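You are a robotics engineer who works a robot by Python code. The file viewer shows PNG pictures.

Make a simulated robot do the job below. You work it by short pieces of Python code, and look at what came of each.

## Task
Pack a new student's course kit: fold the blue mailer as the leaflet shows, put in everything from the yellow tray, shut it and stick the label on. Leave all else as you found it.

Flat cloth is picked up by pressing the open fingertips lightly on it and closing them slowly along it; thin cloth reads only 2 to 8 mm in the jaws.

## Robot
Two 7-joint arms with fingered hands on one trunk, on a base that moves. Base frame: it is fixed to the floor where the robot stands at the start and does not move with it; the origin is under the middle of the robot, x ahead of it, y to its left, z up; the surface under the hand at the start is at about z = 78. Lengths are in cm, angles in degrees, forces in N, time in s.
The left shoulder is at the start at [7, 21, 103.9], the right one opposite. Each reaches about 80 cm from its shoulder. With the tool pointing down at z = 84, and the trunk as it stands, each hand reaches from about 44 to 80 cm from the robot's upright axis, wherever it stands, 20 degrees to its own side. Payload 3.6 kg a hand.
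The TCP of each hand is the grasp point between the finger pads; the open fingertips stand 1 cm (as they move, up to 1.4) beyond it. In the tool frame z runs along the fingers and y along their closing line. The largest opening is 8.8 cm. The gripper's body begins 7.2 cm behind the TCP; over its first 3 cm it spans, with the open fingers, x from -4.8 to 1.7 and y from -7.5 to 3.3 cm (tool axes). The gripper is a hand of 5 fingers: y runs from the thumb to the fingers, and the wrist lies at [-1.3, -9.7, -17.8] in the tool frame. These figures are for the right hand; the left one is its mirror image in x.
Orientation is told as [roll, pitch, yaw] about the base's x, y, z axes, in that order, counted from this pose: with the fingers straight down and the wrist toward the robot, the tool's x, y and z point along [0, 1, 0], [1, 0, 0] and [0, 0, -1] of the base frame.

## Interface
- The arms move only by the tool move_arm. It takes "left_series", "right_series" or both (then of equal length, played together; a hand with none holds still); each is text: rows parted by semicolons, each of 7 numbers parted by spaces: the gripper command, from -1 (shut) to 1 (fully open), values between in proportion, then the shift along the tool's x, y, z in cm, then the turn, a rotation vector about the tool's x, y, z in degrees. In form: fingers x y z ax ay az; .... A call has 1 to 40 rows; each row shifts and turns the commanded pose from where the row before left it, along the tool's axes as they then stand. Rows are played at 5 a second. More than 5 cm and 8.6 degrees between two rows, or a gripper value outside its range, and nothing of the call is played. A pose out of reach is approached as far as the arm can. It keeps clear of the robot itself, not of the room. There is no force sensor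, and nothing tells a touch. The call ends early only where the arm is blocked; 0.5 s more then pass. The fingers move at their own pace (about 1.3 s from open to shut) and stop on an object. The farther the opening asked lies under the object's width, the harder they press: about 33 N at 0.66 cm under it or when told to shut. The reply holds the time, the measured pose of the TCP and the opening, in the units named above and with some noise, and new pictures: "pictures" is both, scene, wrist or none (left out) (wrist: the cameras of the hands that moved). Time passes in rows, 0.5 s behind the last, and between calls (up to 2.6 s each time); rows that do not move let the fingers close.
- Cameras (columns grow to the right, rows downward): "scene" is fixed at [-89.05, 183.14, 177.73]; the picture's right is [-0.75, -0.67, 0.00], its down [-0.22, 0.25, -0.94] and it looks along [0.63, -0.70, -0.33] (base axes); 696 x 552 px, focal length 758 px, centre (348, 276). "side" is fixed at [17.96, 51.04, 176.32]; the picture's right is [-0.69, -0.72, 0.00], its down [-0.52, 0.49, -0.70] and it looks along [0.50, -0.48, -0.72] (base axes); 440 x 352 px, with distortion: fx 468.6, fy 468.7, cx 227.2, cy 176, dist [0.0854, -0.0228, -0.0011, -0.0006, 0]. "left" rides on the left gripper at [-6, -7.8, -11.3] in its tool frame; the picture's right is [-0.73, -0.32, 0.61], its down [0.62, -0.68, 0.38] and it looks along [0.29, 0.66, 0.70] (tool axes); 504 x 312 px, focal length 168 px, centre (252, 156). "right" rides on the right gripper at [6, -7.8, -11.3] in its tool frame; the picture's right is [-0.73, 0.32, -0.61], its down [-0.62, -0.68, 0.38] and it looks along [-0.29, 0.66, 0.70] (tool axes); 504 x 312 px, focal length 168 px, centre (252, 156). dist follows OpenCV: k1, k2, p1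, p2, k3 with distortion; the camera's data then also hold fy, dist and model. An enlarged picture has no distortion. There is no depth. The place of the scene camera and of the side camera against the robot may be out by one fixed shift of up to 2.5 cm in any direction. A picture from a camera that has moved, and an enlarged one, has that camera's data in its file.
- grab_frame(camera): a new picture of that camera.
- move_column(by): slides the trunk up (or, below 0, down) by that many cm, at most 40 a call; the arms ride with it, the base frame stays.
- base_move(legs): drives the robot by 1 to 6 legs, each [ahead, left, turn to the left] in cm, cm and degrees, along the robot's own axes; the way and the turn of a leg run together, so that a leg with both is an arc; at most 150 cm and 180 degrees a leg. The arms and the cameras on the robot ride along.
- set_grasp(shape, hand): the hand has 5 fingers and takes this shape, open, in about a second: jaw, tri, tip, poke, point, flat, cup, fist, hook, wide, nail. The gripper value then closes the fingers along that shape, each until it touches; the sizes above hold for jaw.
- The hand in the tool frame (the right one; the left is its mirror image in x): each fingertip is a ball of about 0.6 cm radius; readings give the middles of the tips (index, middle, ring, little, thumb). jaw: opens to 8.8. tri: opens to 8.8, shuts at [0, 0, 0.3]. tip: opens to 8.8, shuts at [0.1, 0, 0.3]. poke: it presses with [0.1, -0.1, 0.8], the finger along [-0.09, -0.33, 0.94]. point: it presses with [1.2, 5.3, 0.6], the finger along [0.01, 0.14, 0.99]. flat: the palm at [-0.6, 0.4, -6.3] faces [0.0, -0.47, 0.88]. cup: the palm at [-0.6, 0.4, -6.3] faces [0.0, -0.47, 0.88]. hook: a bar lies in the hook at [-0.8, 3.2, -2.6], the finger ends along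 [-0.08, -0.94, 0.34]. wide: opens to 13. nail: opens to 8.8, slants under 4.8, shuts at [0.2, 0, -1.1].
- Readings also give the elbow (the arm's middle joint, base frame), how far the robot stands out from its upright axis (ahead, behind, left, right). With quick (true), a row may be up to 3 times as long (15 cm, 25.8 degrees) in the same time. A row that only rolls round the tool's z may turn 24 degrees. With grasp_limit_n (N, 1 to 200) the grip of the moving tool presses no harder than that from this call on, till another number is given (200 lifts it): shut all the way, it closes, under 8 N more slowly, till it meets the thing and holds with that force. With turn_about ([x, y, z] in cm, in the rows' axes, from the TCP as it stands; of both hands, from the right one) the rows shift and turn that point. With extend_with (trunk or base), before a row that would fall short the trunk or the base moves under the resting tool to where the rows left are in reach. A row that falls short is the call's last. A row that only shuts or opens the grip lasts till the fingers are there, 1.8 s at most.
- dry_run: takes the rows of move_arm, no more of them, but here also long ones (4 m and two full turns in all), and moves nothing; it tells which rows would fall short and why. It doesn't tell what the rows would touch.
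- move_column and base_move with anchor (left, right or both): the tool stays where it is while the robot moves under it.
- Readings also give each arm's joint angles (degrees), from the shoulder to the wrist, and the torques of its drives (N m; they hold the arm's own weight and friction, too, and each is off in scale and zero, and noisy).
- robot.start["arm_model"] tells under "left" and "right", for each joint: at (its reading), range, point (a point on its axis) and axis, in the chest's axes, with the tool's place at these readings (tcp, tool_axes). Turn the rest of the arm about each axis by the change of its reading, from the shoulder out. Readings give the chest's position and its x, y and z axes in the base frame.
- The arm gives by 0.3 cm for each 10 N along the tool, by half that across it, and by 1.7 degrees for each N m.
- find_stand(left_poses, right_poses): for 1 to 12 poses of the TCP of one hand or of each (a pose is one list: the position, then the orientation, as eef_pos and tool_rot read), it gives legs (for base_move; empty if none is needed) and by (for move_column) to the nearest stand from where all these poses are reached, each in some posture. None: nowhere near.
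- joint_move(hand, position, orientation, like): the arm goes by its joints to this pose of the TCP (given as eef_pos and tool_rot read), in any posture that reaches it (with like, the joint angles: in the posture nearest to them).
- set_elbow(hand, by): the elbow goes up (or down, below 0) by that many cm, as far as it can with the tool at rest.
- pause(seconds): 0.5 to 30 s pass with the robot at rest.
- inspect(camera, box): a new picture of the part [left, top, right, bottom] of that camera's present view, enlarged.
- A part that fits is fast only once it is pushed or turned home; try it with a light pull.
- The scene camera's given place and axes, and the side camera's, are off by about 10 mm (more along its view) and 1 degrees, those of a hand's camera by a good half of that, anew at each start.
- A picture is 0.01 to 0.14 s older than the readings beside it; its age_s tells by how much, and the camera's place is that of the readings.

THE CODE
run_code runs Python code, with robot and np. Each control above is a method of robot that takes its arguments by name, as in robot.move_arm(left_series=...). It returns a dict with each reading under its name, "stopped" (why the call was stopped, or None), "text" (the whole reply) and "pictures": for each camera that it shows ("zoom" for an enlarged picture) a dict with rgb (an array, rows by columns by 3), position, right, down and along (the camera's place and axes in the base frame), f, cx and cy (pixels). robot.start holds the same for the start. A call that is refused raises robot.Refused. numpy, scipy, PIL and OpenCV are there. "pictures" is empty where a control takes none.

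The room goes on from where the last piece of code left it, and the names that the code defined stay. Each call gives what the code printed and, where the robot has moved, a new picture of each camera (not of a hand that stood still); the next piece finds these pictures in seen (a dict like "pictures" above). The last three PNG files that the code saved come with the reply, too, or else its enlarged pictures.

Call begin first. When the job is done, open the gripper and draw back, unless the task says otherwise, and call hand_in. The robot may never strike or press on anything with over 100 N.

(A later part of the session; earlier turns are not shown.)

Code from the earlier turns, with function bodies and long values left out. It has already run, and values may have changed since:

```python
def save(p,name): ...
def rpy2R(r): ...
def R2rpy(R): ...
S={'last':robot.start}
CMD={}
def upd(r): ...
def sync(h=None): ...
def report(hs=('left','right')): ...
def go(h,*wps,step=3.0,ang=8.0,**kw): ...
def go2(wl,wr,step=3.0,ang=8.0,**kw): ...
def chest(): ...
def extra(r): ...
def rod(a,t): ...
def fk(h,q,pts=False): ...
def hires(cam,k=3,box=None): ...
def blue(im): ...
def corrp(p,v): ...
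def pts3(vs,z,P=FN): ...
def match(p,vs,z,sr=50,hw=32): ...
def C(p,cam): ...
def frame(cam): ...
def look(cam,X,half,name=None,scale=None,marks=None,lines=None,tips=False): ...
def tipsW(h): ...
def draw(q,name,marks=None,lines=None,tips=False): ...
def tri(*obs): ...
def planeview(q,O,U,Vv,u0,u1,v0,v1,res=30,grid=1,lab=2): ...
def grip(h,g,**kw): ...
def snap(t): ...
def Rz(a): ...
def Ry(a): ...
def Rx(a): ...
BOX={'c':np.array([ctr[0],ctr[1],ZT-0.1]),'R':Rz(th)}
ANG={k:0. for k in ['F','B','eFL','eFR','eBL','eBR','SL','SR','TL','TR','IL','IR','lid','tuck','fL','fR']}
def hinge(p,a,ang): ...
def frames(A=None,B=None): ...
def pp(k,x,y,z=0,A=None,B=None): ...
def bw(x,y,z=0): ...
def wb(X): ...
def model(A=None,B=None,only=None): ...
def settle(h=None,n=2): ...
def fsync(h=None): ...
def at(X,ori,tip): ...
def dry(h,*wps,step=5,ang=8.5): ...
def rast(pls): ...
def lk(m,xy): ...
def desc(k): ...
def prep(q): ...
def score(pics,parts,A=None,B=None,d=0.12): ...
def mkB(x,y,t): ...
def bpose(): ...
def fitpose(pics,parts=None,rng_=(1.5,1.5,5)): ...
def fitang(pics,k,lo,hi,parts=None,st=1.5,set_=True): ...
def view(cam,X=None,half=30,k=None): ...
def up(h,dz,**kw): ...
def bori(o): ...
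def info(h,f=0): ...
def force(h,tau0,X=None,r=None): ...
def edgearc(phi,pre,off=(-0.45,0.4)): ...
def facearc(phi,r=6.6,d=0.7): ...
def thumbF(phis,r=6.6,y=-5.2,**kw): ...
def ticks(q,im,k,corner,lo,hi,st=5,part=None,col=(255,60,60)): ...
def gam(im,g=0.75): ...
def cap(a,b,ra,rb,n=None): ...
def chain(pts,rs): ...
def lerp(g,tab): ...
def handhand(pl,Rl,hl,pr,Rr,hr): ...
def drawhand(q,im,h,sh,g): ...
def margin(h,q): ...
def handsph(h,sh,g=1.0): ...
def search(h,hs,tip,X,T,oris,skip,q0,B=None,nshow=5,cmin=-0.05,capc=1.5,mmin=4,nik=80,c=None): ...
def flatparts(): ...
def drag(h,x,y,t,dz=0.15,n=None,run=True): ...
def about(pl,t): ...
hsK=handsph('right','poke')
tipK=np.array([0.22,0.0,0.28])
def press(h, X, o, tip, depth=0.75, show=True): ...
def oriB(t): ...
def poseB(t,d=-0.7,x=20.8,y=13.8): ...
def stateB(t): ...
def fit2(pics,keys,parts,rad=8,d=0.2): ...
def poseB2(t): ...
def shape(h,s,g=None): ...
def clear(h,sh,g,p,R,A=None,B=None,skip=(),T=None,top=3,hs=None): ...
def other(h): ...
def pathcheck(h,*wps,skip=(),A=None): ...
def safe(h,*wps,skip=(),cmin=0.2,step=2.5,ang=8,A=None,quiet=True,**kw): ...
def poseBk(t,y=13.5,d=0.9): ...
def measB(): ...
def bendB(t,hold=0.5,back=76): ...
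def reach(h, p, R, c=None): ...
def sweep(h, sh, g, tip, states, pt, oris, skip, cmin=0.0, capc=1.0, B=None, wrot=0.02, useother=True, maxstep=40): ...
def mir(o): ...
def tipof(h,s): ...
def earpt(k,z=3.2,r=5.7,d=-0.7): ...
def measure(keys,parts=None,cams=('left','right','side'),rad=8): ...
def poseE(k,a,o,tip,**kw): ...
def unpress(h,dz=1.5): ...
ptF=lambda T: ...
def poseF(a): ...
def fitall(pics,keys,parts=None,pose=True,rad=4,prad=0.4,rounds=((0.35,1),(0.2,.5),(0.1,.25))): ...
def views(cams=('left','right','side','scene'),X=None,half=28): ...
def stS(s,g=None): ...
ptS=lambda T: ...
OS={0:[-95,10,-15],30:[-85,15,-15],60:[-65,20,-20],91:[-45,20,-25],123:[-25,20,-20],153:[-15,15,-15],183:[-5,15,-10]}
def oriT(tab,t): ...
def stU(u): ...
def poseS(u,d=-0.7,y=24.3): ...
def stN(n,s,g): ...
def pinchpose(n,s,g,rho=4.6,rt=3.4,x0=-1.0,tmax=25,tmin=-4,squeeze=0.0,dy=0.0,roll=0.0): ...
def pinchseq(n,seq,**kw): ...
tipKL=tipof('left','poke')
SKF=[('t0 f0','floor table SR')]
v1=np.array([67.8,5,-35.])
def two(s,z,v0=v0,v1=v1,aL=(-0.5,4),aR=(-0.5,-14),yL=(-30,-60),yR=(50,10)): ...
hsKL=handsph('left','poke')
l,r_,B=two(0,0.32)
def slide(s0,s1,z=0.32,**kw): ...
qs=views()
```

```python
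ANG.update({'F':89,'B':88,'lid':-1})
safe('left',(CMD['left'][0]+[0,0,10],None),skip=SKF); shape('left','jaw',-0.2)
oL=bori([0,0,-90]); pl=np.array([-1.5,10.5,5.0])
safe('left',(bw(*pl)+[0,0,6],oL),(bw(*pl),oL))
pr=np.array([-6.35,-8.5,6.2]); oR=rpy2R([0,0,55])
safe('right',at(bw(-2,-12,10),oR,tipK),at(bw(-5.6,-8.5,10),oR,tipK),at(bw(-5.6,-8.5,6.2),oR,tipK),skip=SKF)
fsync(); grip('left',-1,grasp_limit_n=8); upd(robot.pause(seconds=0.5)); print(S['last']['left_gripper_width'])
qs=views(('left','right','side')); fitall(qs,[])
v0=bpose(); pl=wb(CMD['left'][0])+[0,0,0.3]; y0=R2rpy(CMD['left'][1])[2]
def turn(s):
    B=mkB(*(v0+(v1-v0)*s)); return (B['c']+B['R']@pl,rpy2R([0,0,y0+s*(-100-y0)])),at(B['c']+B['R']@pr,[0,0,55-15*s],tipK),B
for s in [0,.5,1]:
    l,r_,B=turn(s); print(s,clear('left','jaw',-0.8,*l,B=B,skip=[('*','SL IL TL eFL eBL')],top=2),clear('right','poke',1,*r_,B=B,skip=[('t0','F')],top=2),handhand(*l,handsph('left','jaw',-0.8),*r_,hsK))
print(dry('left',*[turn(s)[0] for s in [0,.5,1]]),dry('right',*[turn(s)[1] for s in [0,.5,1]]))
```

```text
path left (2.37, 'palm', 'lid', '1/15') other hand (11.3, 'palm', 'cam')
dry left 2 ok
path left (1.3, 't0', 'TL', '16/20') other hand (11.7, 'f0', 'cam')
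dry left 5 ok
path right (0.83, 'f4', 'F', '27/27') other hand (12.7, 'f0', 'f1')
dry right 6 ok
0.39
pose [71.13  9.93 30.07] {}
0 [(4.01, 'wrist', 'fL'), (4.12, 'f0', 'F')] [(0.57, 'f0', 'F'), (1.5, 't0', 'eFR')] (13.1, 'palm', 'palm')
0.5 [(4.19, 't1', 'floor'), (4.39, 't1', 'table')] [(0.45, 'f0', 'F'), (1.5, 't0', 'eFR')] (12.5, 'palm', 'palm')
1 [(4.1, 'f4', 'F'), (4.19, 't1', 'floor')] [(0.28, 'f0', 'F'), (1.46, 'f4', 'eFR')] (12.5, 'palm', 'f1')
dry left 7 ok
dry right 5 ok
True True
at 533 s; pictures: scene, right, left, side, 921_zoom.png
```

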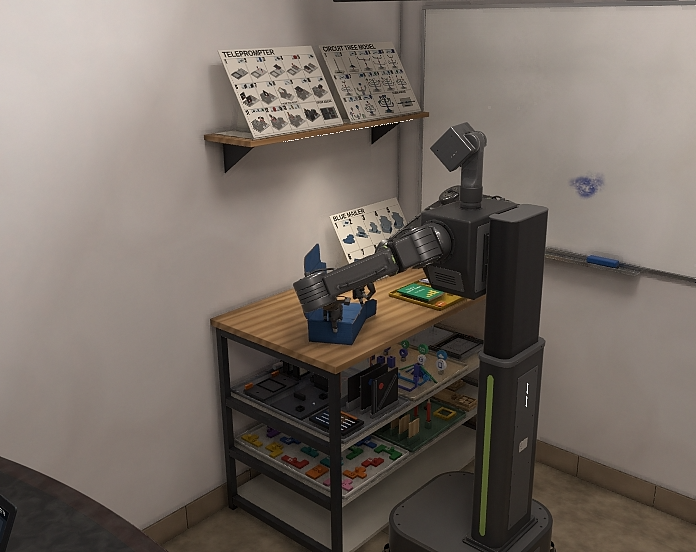

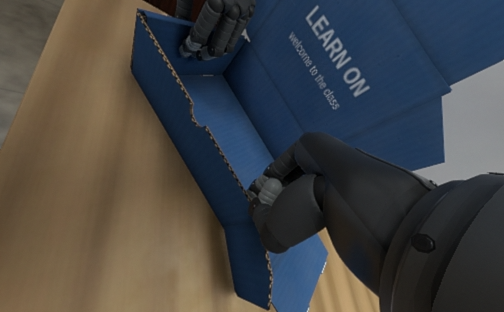

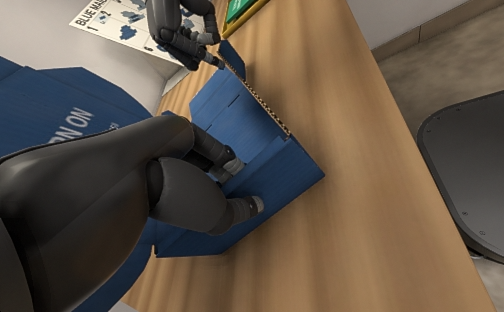

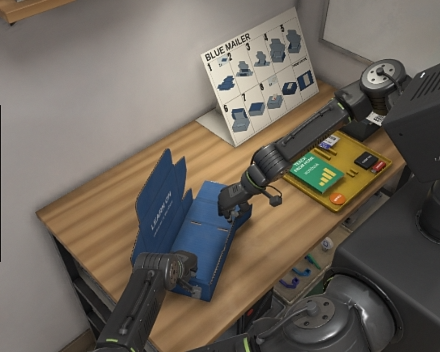

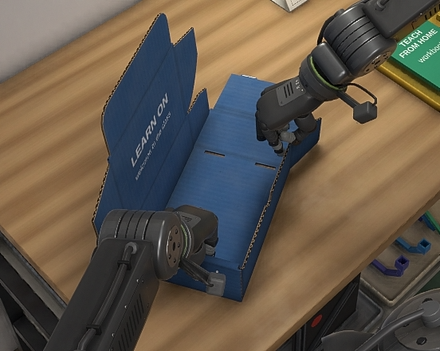

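```python
def runturn(s0,s1):
    ss=np.linspace(s0,s1,int(abs(s1-s0)*32)+1); t=[turn(s) for s in ss]
    go2([a[0] for a in t],[a[1] for a in t],step=5,ang=8,quiet=True); BOX.update(t[-1][2]); want=bpose(); print('want',want)
    qs=views(('left','right','side')); fitall(qs,[],prad=1.0,rounds=((0.8,2),(0.35,1),(0.2,.5),(0.1,.25))); return qs,want
qs,want=runturn(0,0.4)
if abs(want-bpose())[2]<6: qs,want=runturn(0.4,1)
draw(qs[2],'a.png',lines=model());
```

```text
want [69.8   7.96  4.04]
pose [70.07  8.25  5.2 ] {}
want [ 67.8   5.  -35. ]
pose [ 68.59   5.31 -31.48] {}
at 541 s; pictures: scene, right, left, side, a.png
```

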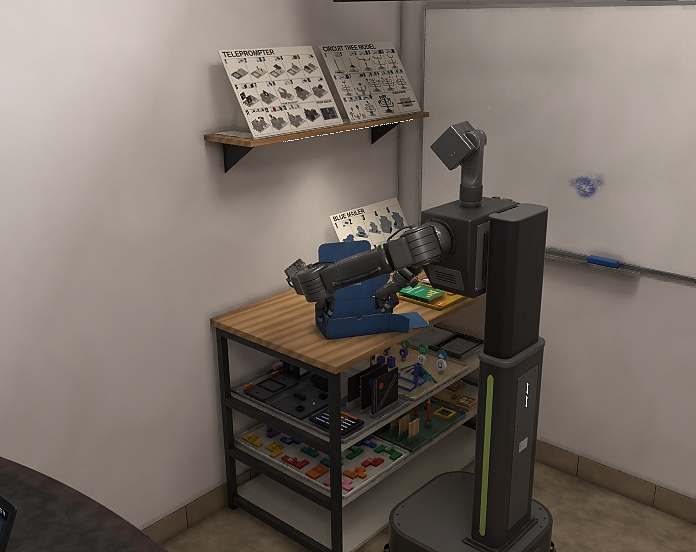

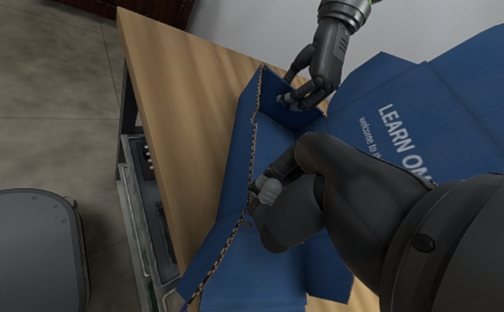

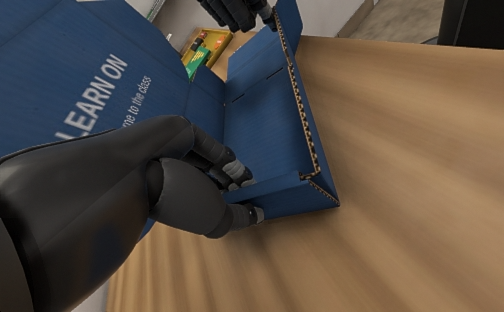

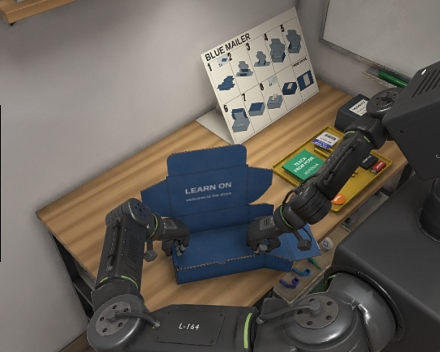

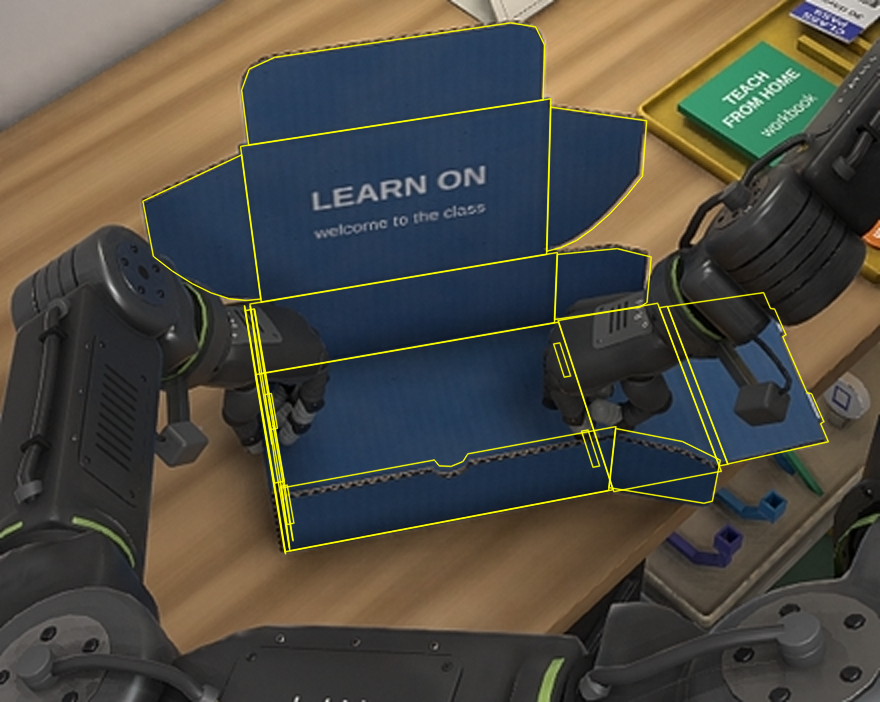

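```python
d=np.array([-2.0,0,0]); go2([(CMD['left'][0]+d,None)],[(CMD['right'][0]+d,None)],step=0.6,quiet=True); BOX['c']=BOX['c']+d
go('left',(CMD['left'][0]-[0,0,0.3],None),quiet=True); grip('left',-0.1,grasp_limit_n=200)
go2([(CMD['left'][0]+[0,0,8],None)],[(CMD['right'][0]+BOX['R']@[1,0,0],None),(CMD['right'][0]+BOX['R']@[1,0,7],None)],step=1.5,quiet=True)
r=upd(robot.base_move(legs=[[-3.5,9.5,0]],anchor='both')); print(r['stopped'],extra(r),r['chest position']); report(); sync()
qs=views(); fitall(qs,['F','B','lid','eFR','eBR','fR','fL'],prad=0.7,rounds=((0.6,1.5),(0.35,1),(0.2,.5),(0.1,.25)))
draw(qs[2],'a.png',lines=model(),tips=True); draw(qs[0],'b.png',lines=model());
```

```text
None {} [16.98, 12.46, 119.26]
left pos [70.37 14.47 91.37] rpy [   0.4    0.2 -100. ] w 3.94 err [ 0.09 -0.09  0.19] aerr 0.4 q [73, 25, -80, 74, 105, -66, -59]
right pos [56.58  0.83 91.7 ] rpy [ 0.3  0.1 40.3] w 0.02 err [-0.14 -0.16 -0.05] aerr 0.4 q [86, 59, -108, 136, 44, -50, 52]
pose [ 66.32   5.55 -32.87] {'F': 83.0, 'B': 83.6, 'lid': 4.5, 'eFR': -22.4, 'eBR': 0.5, 'fR': 4.2, 'fL': 1.5}
at 550 s; pictures: scene, right, left, side, a.png, b.png
```

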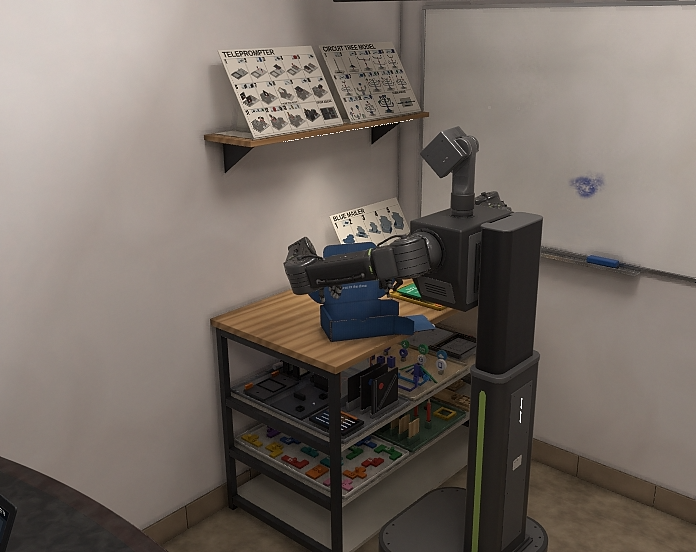

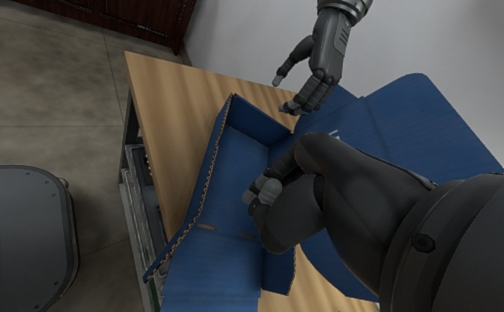

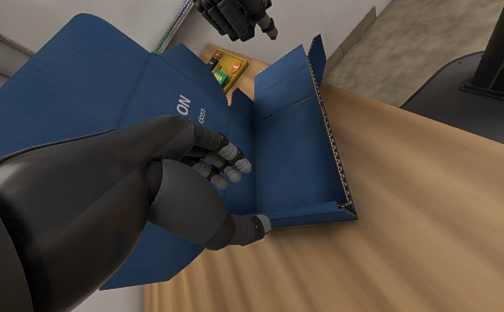

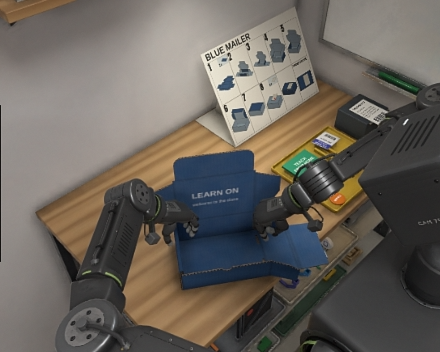

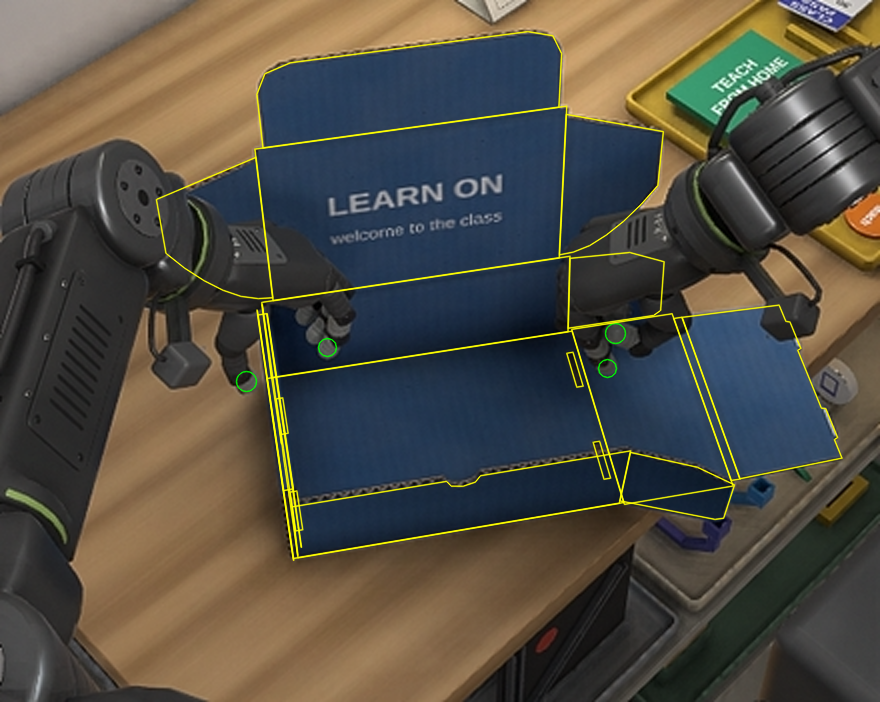

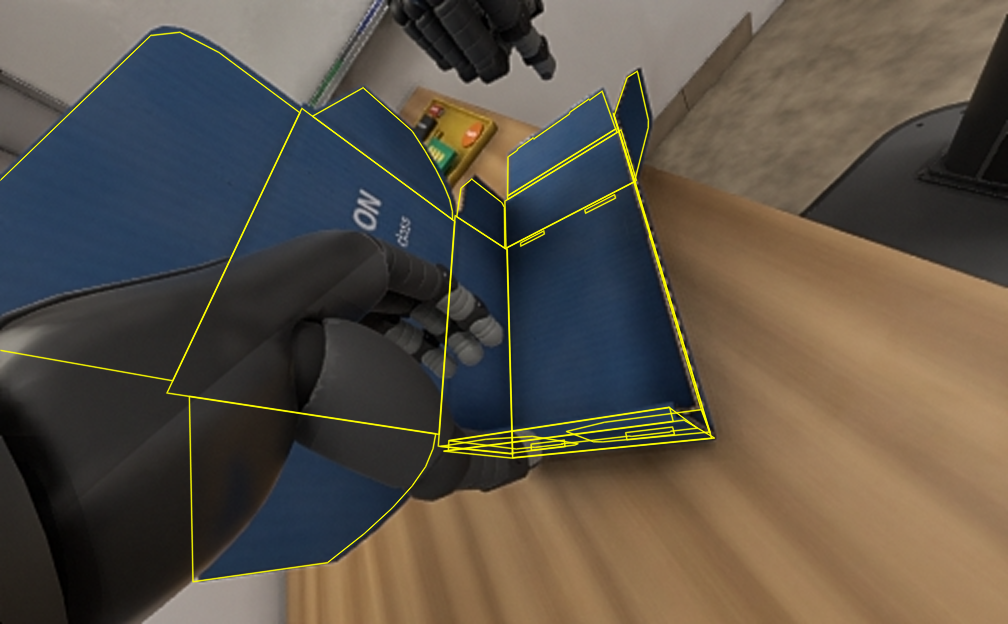

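```python
ANG.update({'F':85,'B':85,'lid':2})
shape('left','poke'); shape('right','point'); upd(robot.pause(seconds=0.5)); tipPR=tipof('right','point'); hsPR=handsph('right','point'); print(S['last']['right_fingertips'][0])
oKL=bori([-8,0,-25])
safe('left',at(bw(-0.3,3.5,11),oKL,tipKL),at(bw(-0.3,3.5,2),oKL,tipKL),skip=SKF); press('left',bw(-0.3,3.5,0.7),oKL,tipKL,depth=0.75)
oE=bori([60,30,30])
print([clear('right','point',1,*poseE('eBR',a,oE,tipPR),A={'eBR':a},skip=[('t0','eBR')])[:2] for a in [0,70,135]])
safe('right',at(bw(-1,-20,14),bori([30,10,45]),tipPR),at(bw(6,-24,11),oE,tipPR),at(bw(9,-22,5),oE,tipPR),poseE('eBR',-7,oE,tipPR))
dry('right',*[poseE('eBR',a,oE,tipPR) for a in [0,45,90,135]])
```

```text
[1.14, 5.28, -0.03]
path left (2.11, 't3', 'IL', '24/24') other hand (6.5, 'cam', 't0')
dry left 8 ok
left err [ 0.02 -0.04  0.46] tip [-0.45  3.57  0.49] [-0.23, -0.21, 0.2] tau [9.63, 0.73, 1.67, -1.1, -0.04, -0.65, -0.13]
[[(0.25, 'f0', 'eBR'), (2.47, 'f3', 'IR')], [(0.58, 'f0', 'eBR'), (2.87, 'f3', 'IR')], [(0.19, 'f0', 'eBR'), (1.46, 'palm', 'fR')]]
path right (0.71, 't0', 'eBR', '52/53') other hand (6.9, 't0', 'cam')
dry right 16 ok
dry right 4 ok
at 566 s; pictures: scene, right, left, side
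```

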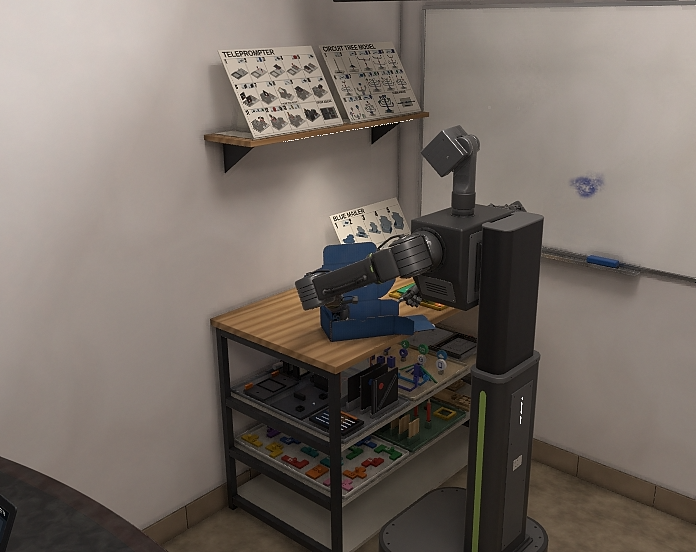

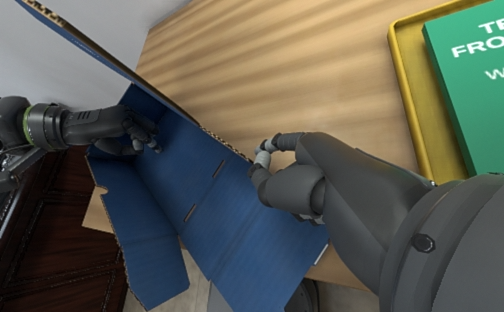

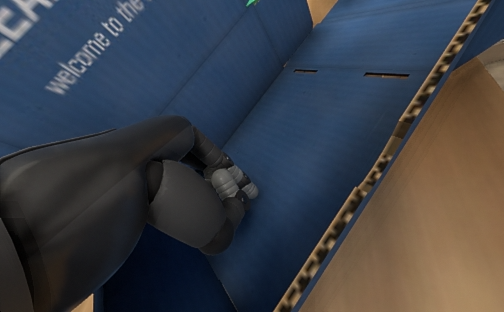

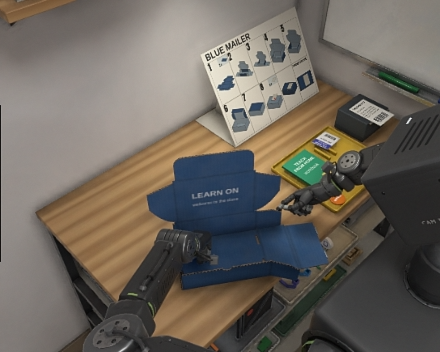

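```python
go('left',(CMD['left'][0]-[0,0,0.15],None),quiet=True)
ANG['B']=87
go('right',*[poseE('eBR',a,oE,tipPR) for a in list(range(0,131,10))+[135]],step=1.0,quiet=True); upd(robot.pause(seconds=1.5)); info('right')
go('right',*[poseE('eBR',a,oE,tipPR) for a in [128,120,110,100,90,80,70]],step=0.7,quiet=True)
ANG['eBR']=95; qs=views(('left','right','side')); fitall(qs,['eBR','B','lid','fR','F','eFR'],rad=5)
draw(qs[1],'a.png',lines=model());
oE2=bori([15,-30,60])
print([clear('right','point',1,*poseE('eFR',a,oE2,tipPR,z=3.5),A={'eFR':a},skip=[('t0','eFR')])[:2] for a in [-22,0,70,135]])
sweep('right','point',1,tipPR,[{'eFR':a} for a in [-22,10,70,135]],earpt('eFR',z=3.5),[(r_,p_,y_) for r_ in [0,15,30,45] for p_ in [-45,-30,-15] for y_ in [15,30,45,60]],[('t0','eFR')])
```

```text
right err [0.13 0.05 0.1 ] tip [ 2.75 -7.    3.62] [1.18, 5.15, 0.01] tau [10.42, 1.87, 4.59, 0.22, 0.08, 0.25, 0.03]
pose [ 66.22   5.85 -32.01] {'eBR': 95.9, 'B': 86.6, 'lid': 0.8, 'fR': 0.5, 'F': 87.8, 'eFR': -24.8}
[[(-0.39, 'f0', 'eFR'), (2.69, 'f3', 'IR')], [(0.01, 'f0', 'eFR'), (2.17, 'f2', 'IR')], [(0.48, 'f0', 'eFR'), (2.29, 'f1', 'IR')], [(0.35, 'f0', 'eFR'), (1.87, 'f4', 'F')]]
   {'eFR': -22} (0, -45, 45) ([(0.16, 'f0', 'eFR'), (3.61, 't0', 'SR')], 56)
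   {'eFR': 10} (0, -45, 45) ([(0.43, 'f0', 'eFR'), (2.32, 'f2', 'IR')], 59)
   {'eFR': 70} (0, -45, 60) ([(0.58, 'f0', 'eFR'), (1.31, 'f1', 'IR')], 59)
   {'eFR': 135} (0, -45, 60) ([(0.22, 'f0', 'eFR'), (1.0, 'f4', 'F')], 66)
at 578 s; pictures: scene, right, left, side, a.png
```

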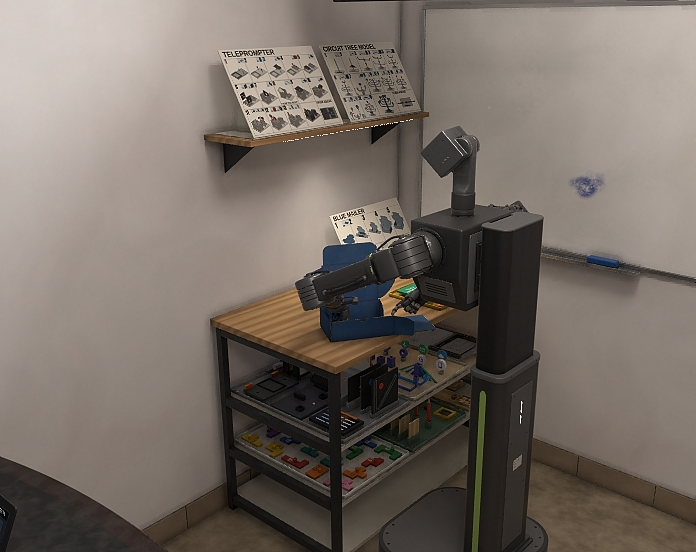

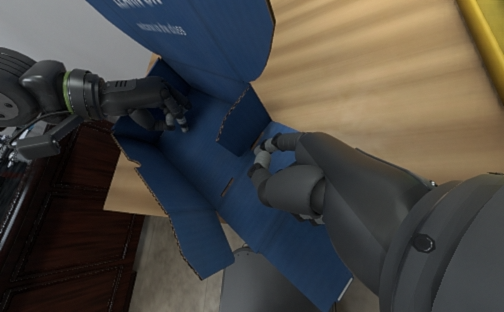

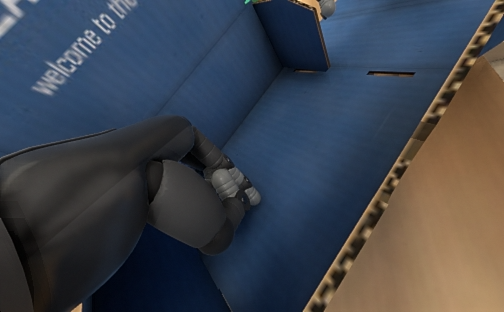

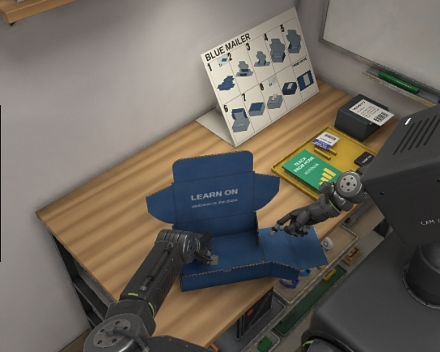

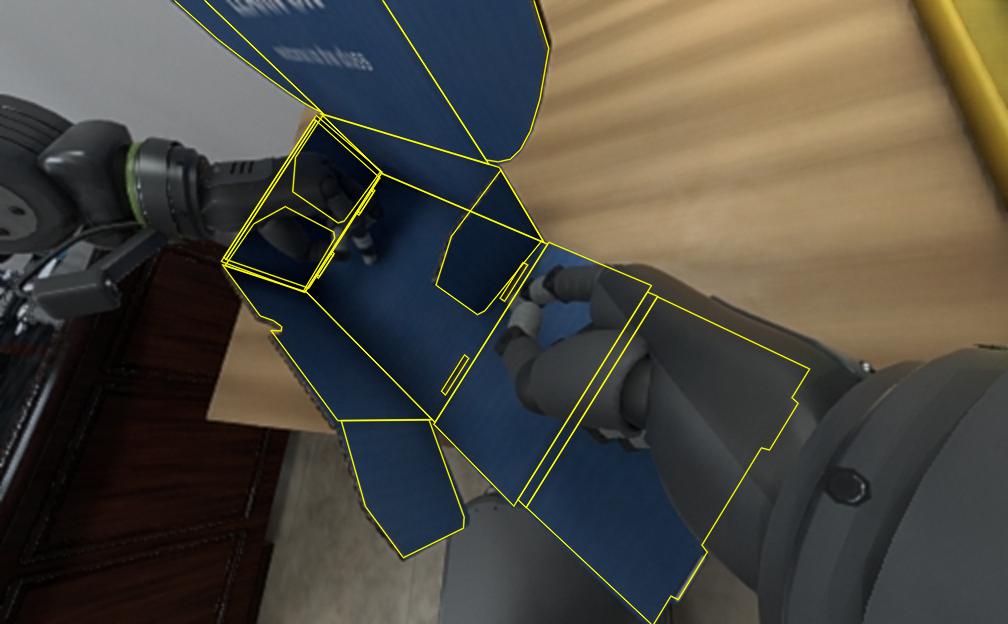

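```python
ANG['F']=87
OEF={-35:[3,-44,43],50:[15,-30,60],140:[15,-30,60]}
def pE(a): return poseE('eFR',a,oriT(OEF,a),tipPR,z=3.5)
print([clear('right','point',1,*pE(a),A={'eFR':a},skip=[('t0','eFR')])[0] for a in [-25,0,25,50,135]])
safe('right',(CMD['right'][0]+BOX['R']@[0,-6,3],None),at(bw(-4,-22,7),oriT(OEF,0),tipPR),at(bw(-12,-20,4),oriT(OEF,-35),tipPR),pE(-34),cmin=0.1)
if dry('right',*[pE(a) for a in [0,45,90,135]]):
    go('right',*[pE(a) for a in list(range(-25,131,10))+[130,136]],step=1.0,quiet=True); upd(robot.pause(seconds=1.5)); info('right')
    go('right',*[pE(a) for a in [128,120,110,100,90,80,70]],step=0.7,quiet=True)
    go('right',(CMD['right'][0]+BOX['R']@[0,-3,4],None),quiet=True)
    ANG['eFR']=95; qs=views(('left','right','side')); fitall(qs,['eFR','F','eBR','B','lid','fR'],rad=5)
    look('side',bw(0,-9,3),13,'a',lines=model(only=['F','B','eFR','eBR','floor','fR'])); print(wb(pp('fR',20.65,-16.1)),wb(pp('fR',17.5,-14)))
```

```text
[(0.07, 'f0', 'eFR'), (0.2, 'f0', 'eFR'), (0.31, 'f0', 'eFR'), (0.4, 'f0', 'eFR'), (0.36, 'f0', 'eFR')]
path right (0.55, 't0', 'eFR', '52/54') other hand (15.4, 't0', 'f0')
dry right 16 ok
dry right 6 ok
right err [ 0.14 -0.08  0.04] tip [-2.57 -7.07  3.8 ] [1.03, 5.29, -0.06] tau [6.55, 4.66, 3.55, 2.44, -0.25, 0.12, 0.06]
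pose [ 66.46   5.73 -32.41] {'eFR': 95.5, 'F': 82.3, 'eBR': 96.4, 'B': 85.3, 'lid': 1.4, 'fR': 2.4}
[  7.84 -16.09  13.48] [  7.75 -14.    10.33]
at 597 s; pictures: scene, right, left, side, a.png
```

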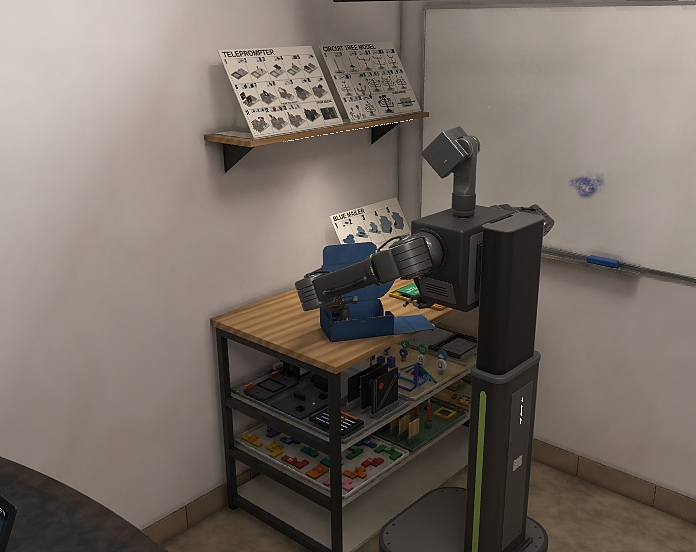

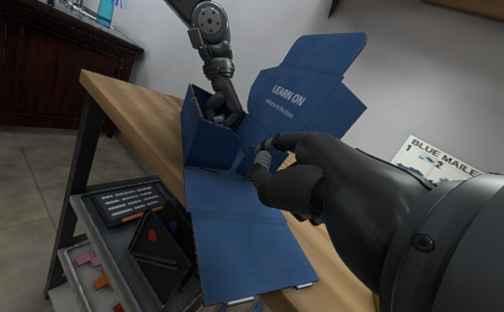

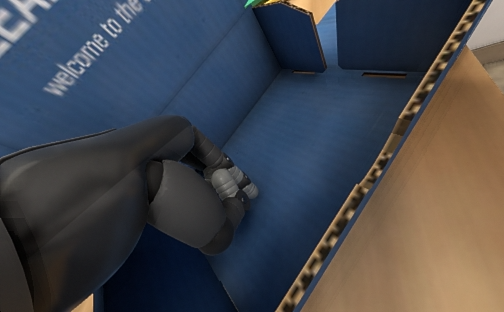

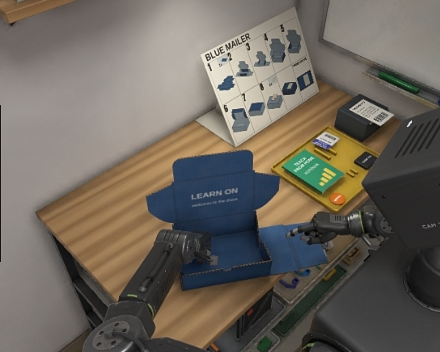

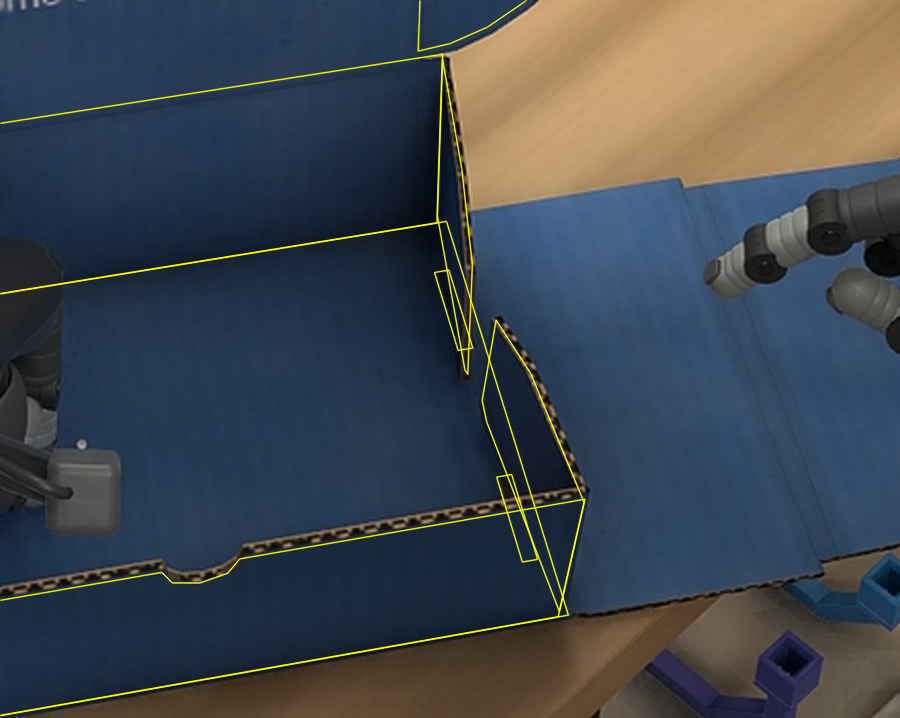

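```python
ANG.update({'F':84,'B':85.5})
OSR={k:list(mir(v)) for k,v in OS.items()}
def stUR(u): a=stU(u); return {'SR':a['SL'],'TR':a['TL'],'IR':a['IL']}
def poseSR(u,d=-0.7,y=24.3): return at(pp('IR',float(np.interp(u,[25,80],[-4.2,3])),-y,d,A=stUR(u)),oriT(OSR,u),tipPR)
for u in [0,15,30,45,60,91,123,153,183]: print(u,clear('right','point',1,*poseSR(u),A=stUR(u),skip=[('t0','IR')]),handhand(*CMD['left'],hsKL,*poseSR(u),hsPR))
w=[at(bw(-3,-28,9),oriT(OSR,60),tipPR),at(bw(-4.2,-30,6),oriT(OSR,0),tipPR),poseSR(0,-1.5,30),poseSR(0,-1.5)]
pathcheck('right',*w); dry('right',*w,*[poseSR(u) for u in [0,30,60,91,123,153,183]])
```

```text
0 [(0.09, 'f0', 'IR'), (2.0, 't0', 'table'), (4.94, 't0', 'TR')] (26.5, 'f4', 't0')
15 [(0.34, 'f0', 'IR'), (4.15, 't0', 'table'), (4.9, 't0', 'TR')] (25.6, 't4', 't0')
30 [(0.53, 'f0', 'IR'), (4.93, 't0', 'TR'), (5.49, 't0', 'SR')] (23.2, 'palm', 't0')
45 [(0.58, 'f0', 'IR'), (4.94, 't0', 'TR'), (5.49, 't0', 'SR')] (20.3, 'palm', 't0')
60 [(0.6, 'f0', 'IR'), (4.94, 't0', 'TR'), (5.49, 't0', 'SR')] (17.5, 'palm', 't0')
91 [(0.63, 'f0', 'IR'), (2.5, 'palm', 'fR'), (3.86, 'f0', 'lid')] (11.0, 'palm', 't0')
123 [(0.66, 'f0', 'IR'), (3.04, 'palm', 'fR'), (3.37, 'palm', 'lid')] (7.9, 'palm', 't0')
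153 [(0.63, 'f0', 'IR'), (2.93, 'f2', 'TR'), (3.51, 'f2', 'SR')] (5.9, 'palm', 't0')
183 [(0.51, 'f0', 'IR'), (1.0, 'f2', 'TR'), (1.57, 'f2', 'SR')] (6.4, 'palm', 'f0')
path right (0.8, 't0', 'IR', '46/49') other hand (18.3, 't0', 'palm')
dry right 34 ok
at 597 s; pictures: scene, side
```

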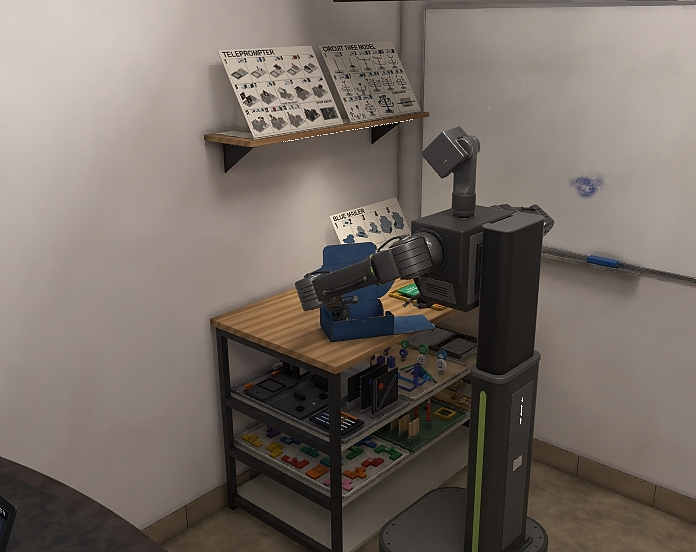

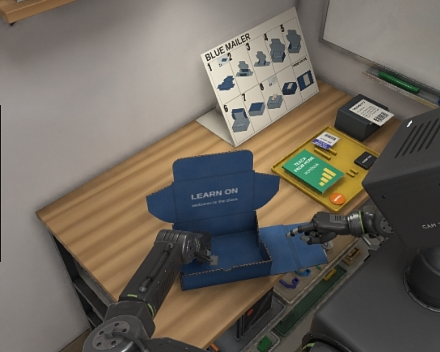

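```python
go('right',*w,step=2.5,quiet=True); report(['right'])
go('right',*[poseSR(u) for u in list(range(0,91,6))],step=1.5,quiet=True)
ANG.update(stUR(90)); qs=views(('left','right','side')); fitall(qs,['SR','TR','IR'],rad=6); a=draw(qs[2],None,lines=model(only=['SR','TR','IR','floor']))
if abs(ANG['SR']-88)<7:
    go('right',*[poseSR(u) for u in list(range(96,178,7))],step=1.0,quiet=True); info('right')
    ANG.update(stUR(173)); qs=views(('left','right','side')); fitall(qs,['SR','TR','IR'],rad=6)
save(np.hstack([a,draw(qs[2],None,lines=model(only=['SR','TR','IR','floor']))]),'a.png')
```

```text
right pos [ 44.73 -10.83  76.64] rpy [ 95.1   9.8 -17.5] w 8.06 err [0.06 0.   0.15] aerr 0.2 q [7, 62, -88, 88, 60, 67, 84]
pose [ 66.24   5.7  -31.96] {'SR': 91.0, 'TR': 9.4, 'IR': 16.2}
right err [0.23 0.07 0.14] tip [ 3.31 -4.56  6.63] [1.21, 5.46, -0.11] tau [12.07, 1.51, 4.2, 0.34, -0.23, -0.2, 0.01]
pose [ 66.27   5.7  -31.99] {'SR': 91.0, 'TR': 53.8, 'IR': 50.1}
at 613 s; pictures: scene, right, side, a.png
```

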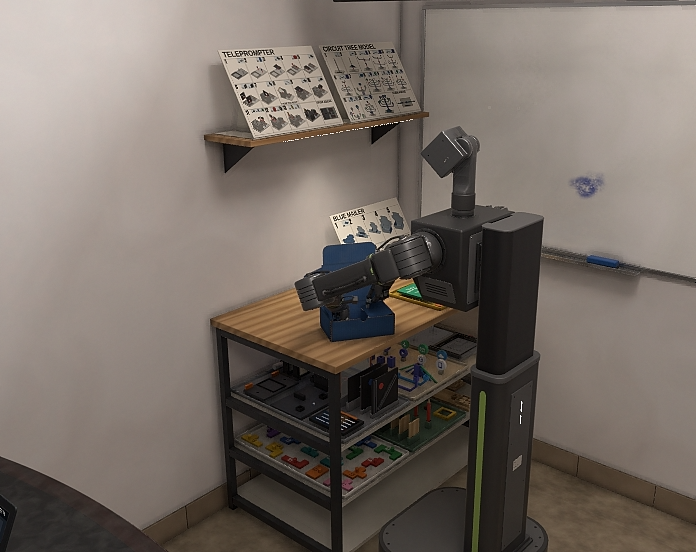

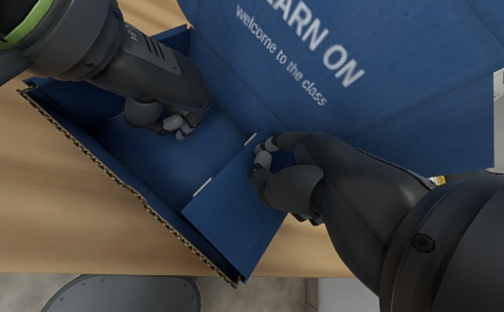

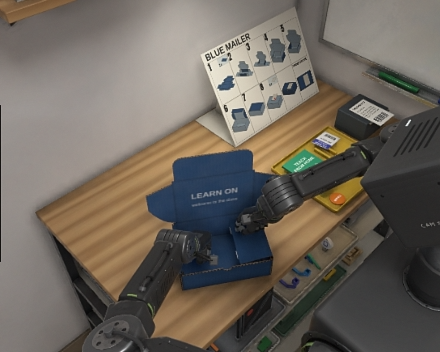

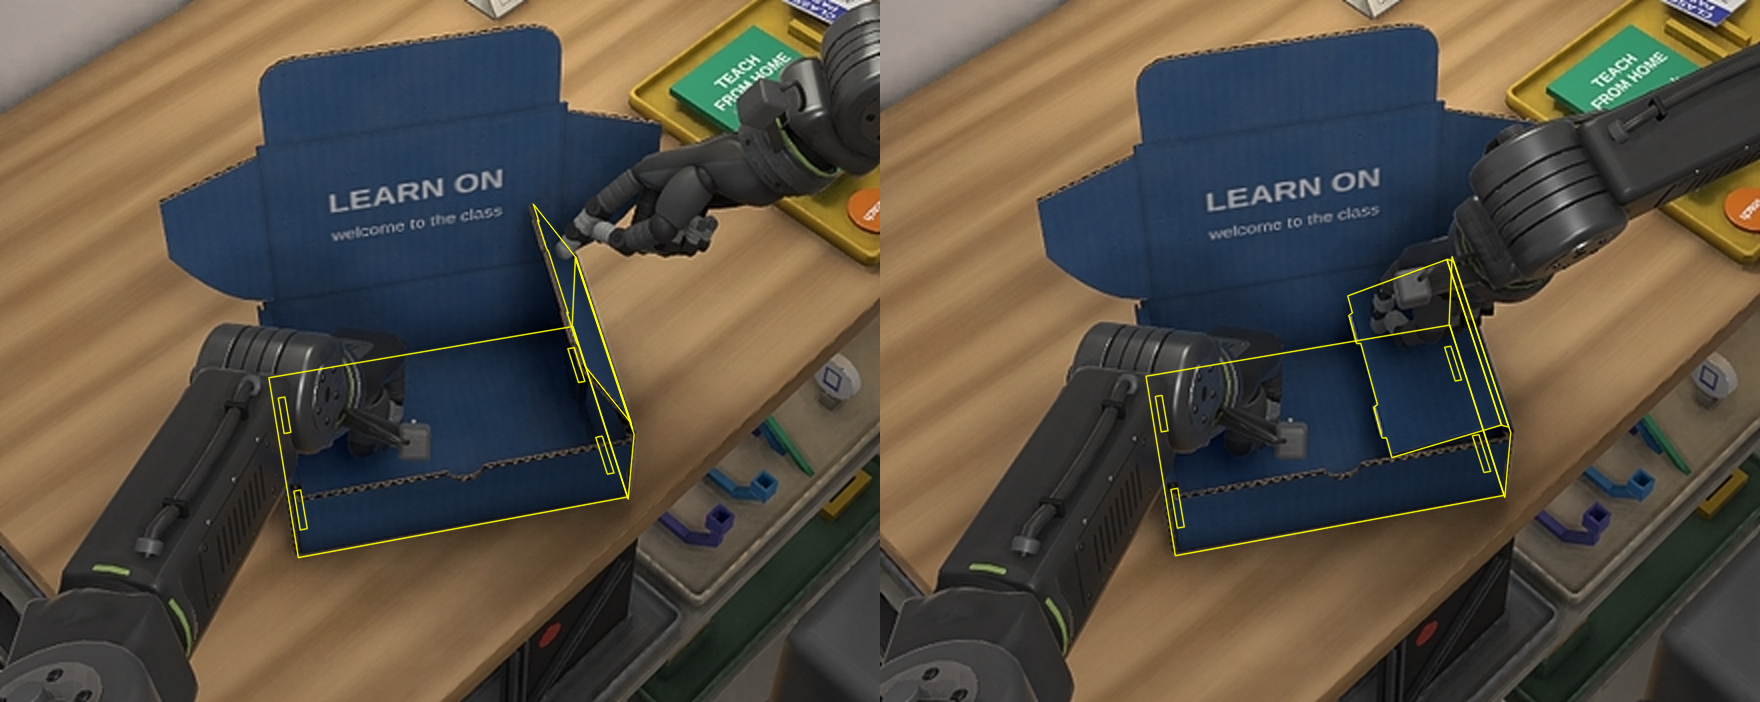

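```python
w=[poseSR(u) for u in [179,184,175,165,153,140,125]]
for s,g in [(85,58),(78,55),(70,52),(62,50),(54,48),(48,46)]:
    w.append(at(pp('IR',3,-24.3,-0.7,A=stN('R',s,g)),oriT(OSR,s+g-28),tipPR))
go('right',*w,step=1.0,quiet=True)
ANG.update(stN('R',65,68)); qs=views(('left','right','side')); fitall(qs,['SR','TR','IR','F','B','lid'],rad=5)
safe('right',at(bw(0,-21,17),bori([20,-10,70]),tipPR)); shape('right','jaw')
SEQ=[(58,62),(65,68),(75,70),(85,74),(89,80),(89,95),(89,110),(89,125),(89,140),(89,155),(89,168),(90,180)]
w=pinchseq('R',SEQ,tmax=23,roll=8)
print([clear('right','jaw',gr,p,R,A=stN('R',*SEQ[i]),skip=[('t0 t1 t2','IR'),('t4','SR eFR eBR')])[0] for i,(p,R,gr) in enumerate(w)])
print([handhand(*CMD['left'],hsKL,p,R,handsph('right','jaw',gr))[0] for p,R,gr in w],R2rpy(BOX['R'].T@w[-1][1]))
dry('right',(w[0][0]+[0,0,3],w[0][1]),*w,step=2,ang=4)
```

```text
pose [ 66.26   5.68 -31.69] {'SR': 67.0, 'TR': 27.2, 'IR': 34.6, 'F': 84.9, 'B': 82.2, 'lid': 6.0}
path right (4.34, 't0', 'IR', '1/18') other hand (18.2, 't0', 'palm')
dry right 9 ok
[(0.4, 'f1', 'IR'), (0.56, 'f1', 'IR'), (0.68, 'f1', 'IR'), (0.69, 'f0', 'IR'), (0.65, 'f0', 'IR'), (0.55, 'f4', 'SR'), (0.56, 'f4', 'SR'), (0.55, 'f0', 'IR'), (0.55, 'f4', 'SR'), (0.46, 'f4', 'SR'), (0.33, 'f4', 'SR'), (-0.37, 't2', 'eBR')]
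[15.0, 13.2, 11.2, 9.1, 8.0, 7.3, 7.0, 7.2, 7.3, 7.3, 7.9, 8.8] [-8.  4. 90.]
dry right 29 ['row 25 (row 25: joint 3, 5 at its end (1 is at the shoulder); short by 0.1 cm and 3.0 degrees; another posture of the arm reaches the last pose; with extend_with the robot looks for a place from which the rows are in reach)']
at 623 s; pictures: scene, right, left, side, 1012_zoom.png
```

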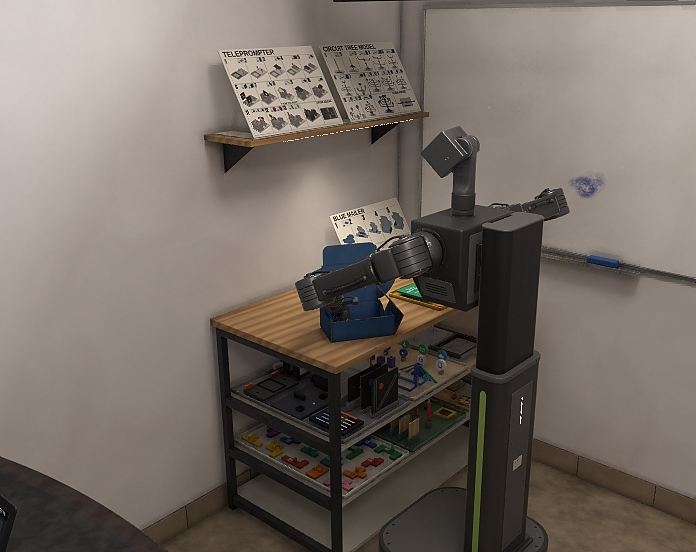

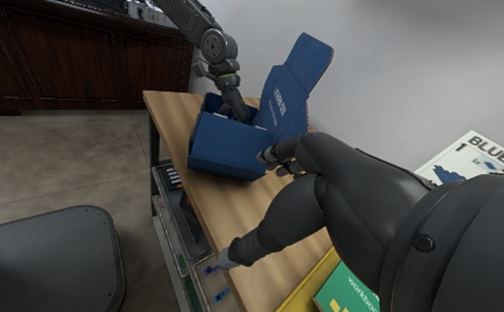

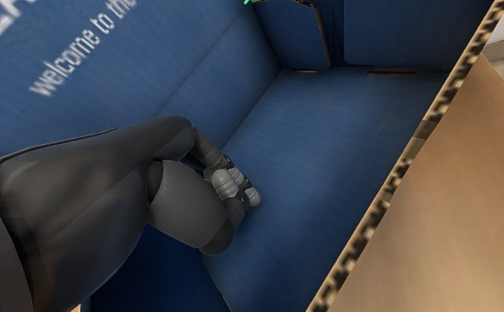

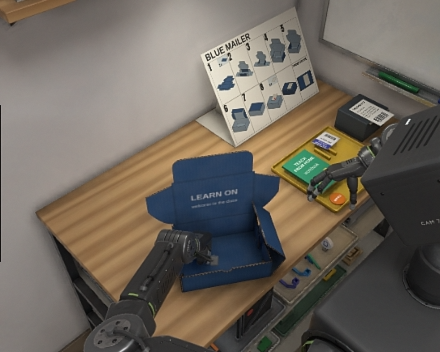

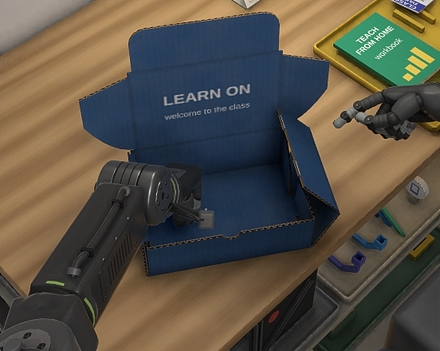

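```python
ANG.update({'B':85,'lid':2})
for tmax,roll in [(18,8),(18,14),(14,8),(14,14),(23,16),(10,10)]:
    w=pinchseq('R',SEQ,tmax=tmax,roll=roll); c=min([clear('right','jaw',gr,p,R,A=stN('R',*SEQ[i]),skip=[('t0 t1 t2','IR'),('t4','SR eFR eBR')])[0] for i,(p,R,gr) in enumerate(w[:-1])])
    print(tmax,roll,c)
    if c[0]>0.05 and dry('right',(w[0][0]+[0,0,3],w[0][1]),*w,step=2,ang=4): break
safe('right',(w[0][0]+[0,0,3],w[0][1]),w[0],cmin=0.1); fsync('right')
go('right',*w[1:10],step=0.6,ang=3,quiet=True); upd(robot.pause(seconds=0.5)); report(['right']); print(S['last']['right_joint torques'])
ANG.update(stN('R',90,153)); qs=views(('left','right','side')); fitall(qs,['SR','TR','IR'],rad=4); print(wb(tipsW('right')))
q=look('left',bw(0,-9,2),9,'a',lines=model(only=['SR','TR','IR','floor']))
```

```text
18 8 (0.33, 'f4', 'SR')
dry right 28 ok
path right (1.23, 't0', 'IR', '18/18') other hand (15.0, 't1', 'palm')
dry right 5 ok
EXTRA {'stopped in row 24 (right hand)': 'the arm was blocked; the commanded pose is now the measured one'}
STOPPED: stopped in row 24 (right hand): the arm was blocked; the commanded pose is now the measured one
right pos [61.13 -0.74 86.76] rpy [ -8.9 -18.9  59. ] w 4.32 err [0.79 1.26 4.71] aerr 14.8 q [49, 65, -81, 122, 39, -20, 15]
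Traceback (most recent call last):
  File "code90", line 8, in <module>
    go('right',*w[1:10],step=0.6,ang=3,quiet=True); upd(robot.pause(seconds=0.5)); report(['right']); print(S['last']['right_joint torques'])
    ~~^^^^^^^^^^^^^^^^^^^^^^^^^^^^^^^^^^^^^^^^^^^^
  File "code5", line 62, in go
    return play(L=t,**kw) if h=='left' else play(Rr=t,**kw)
                                            ~~~~^^^^^^^^^^^
  File "code10", line 20, in play
    raise RuntimeError('move ended early')
RuntimeError: move ended early
at 631 s; pictures: scene, right, side
```

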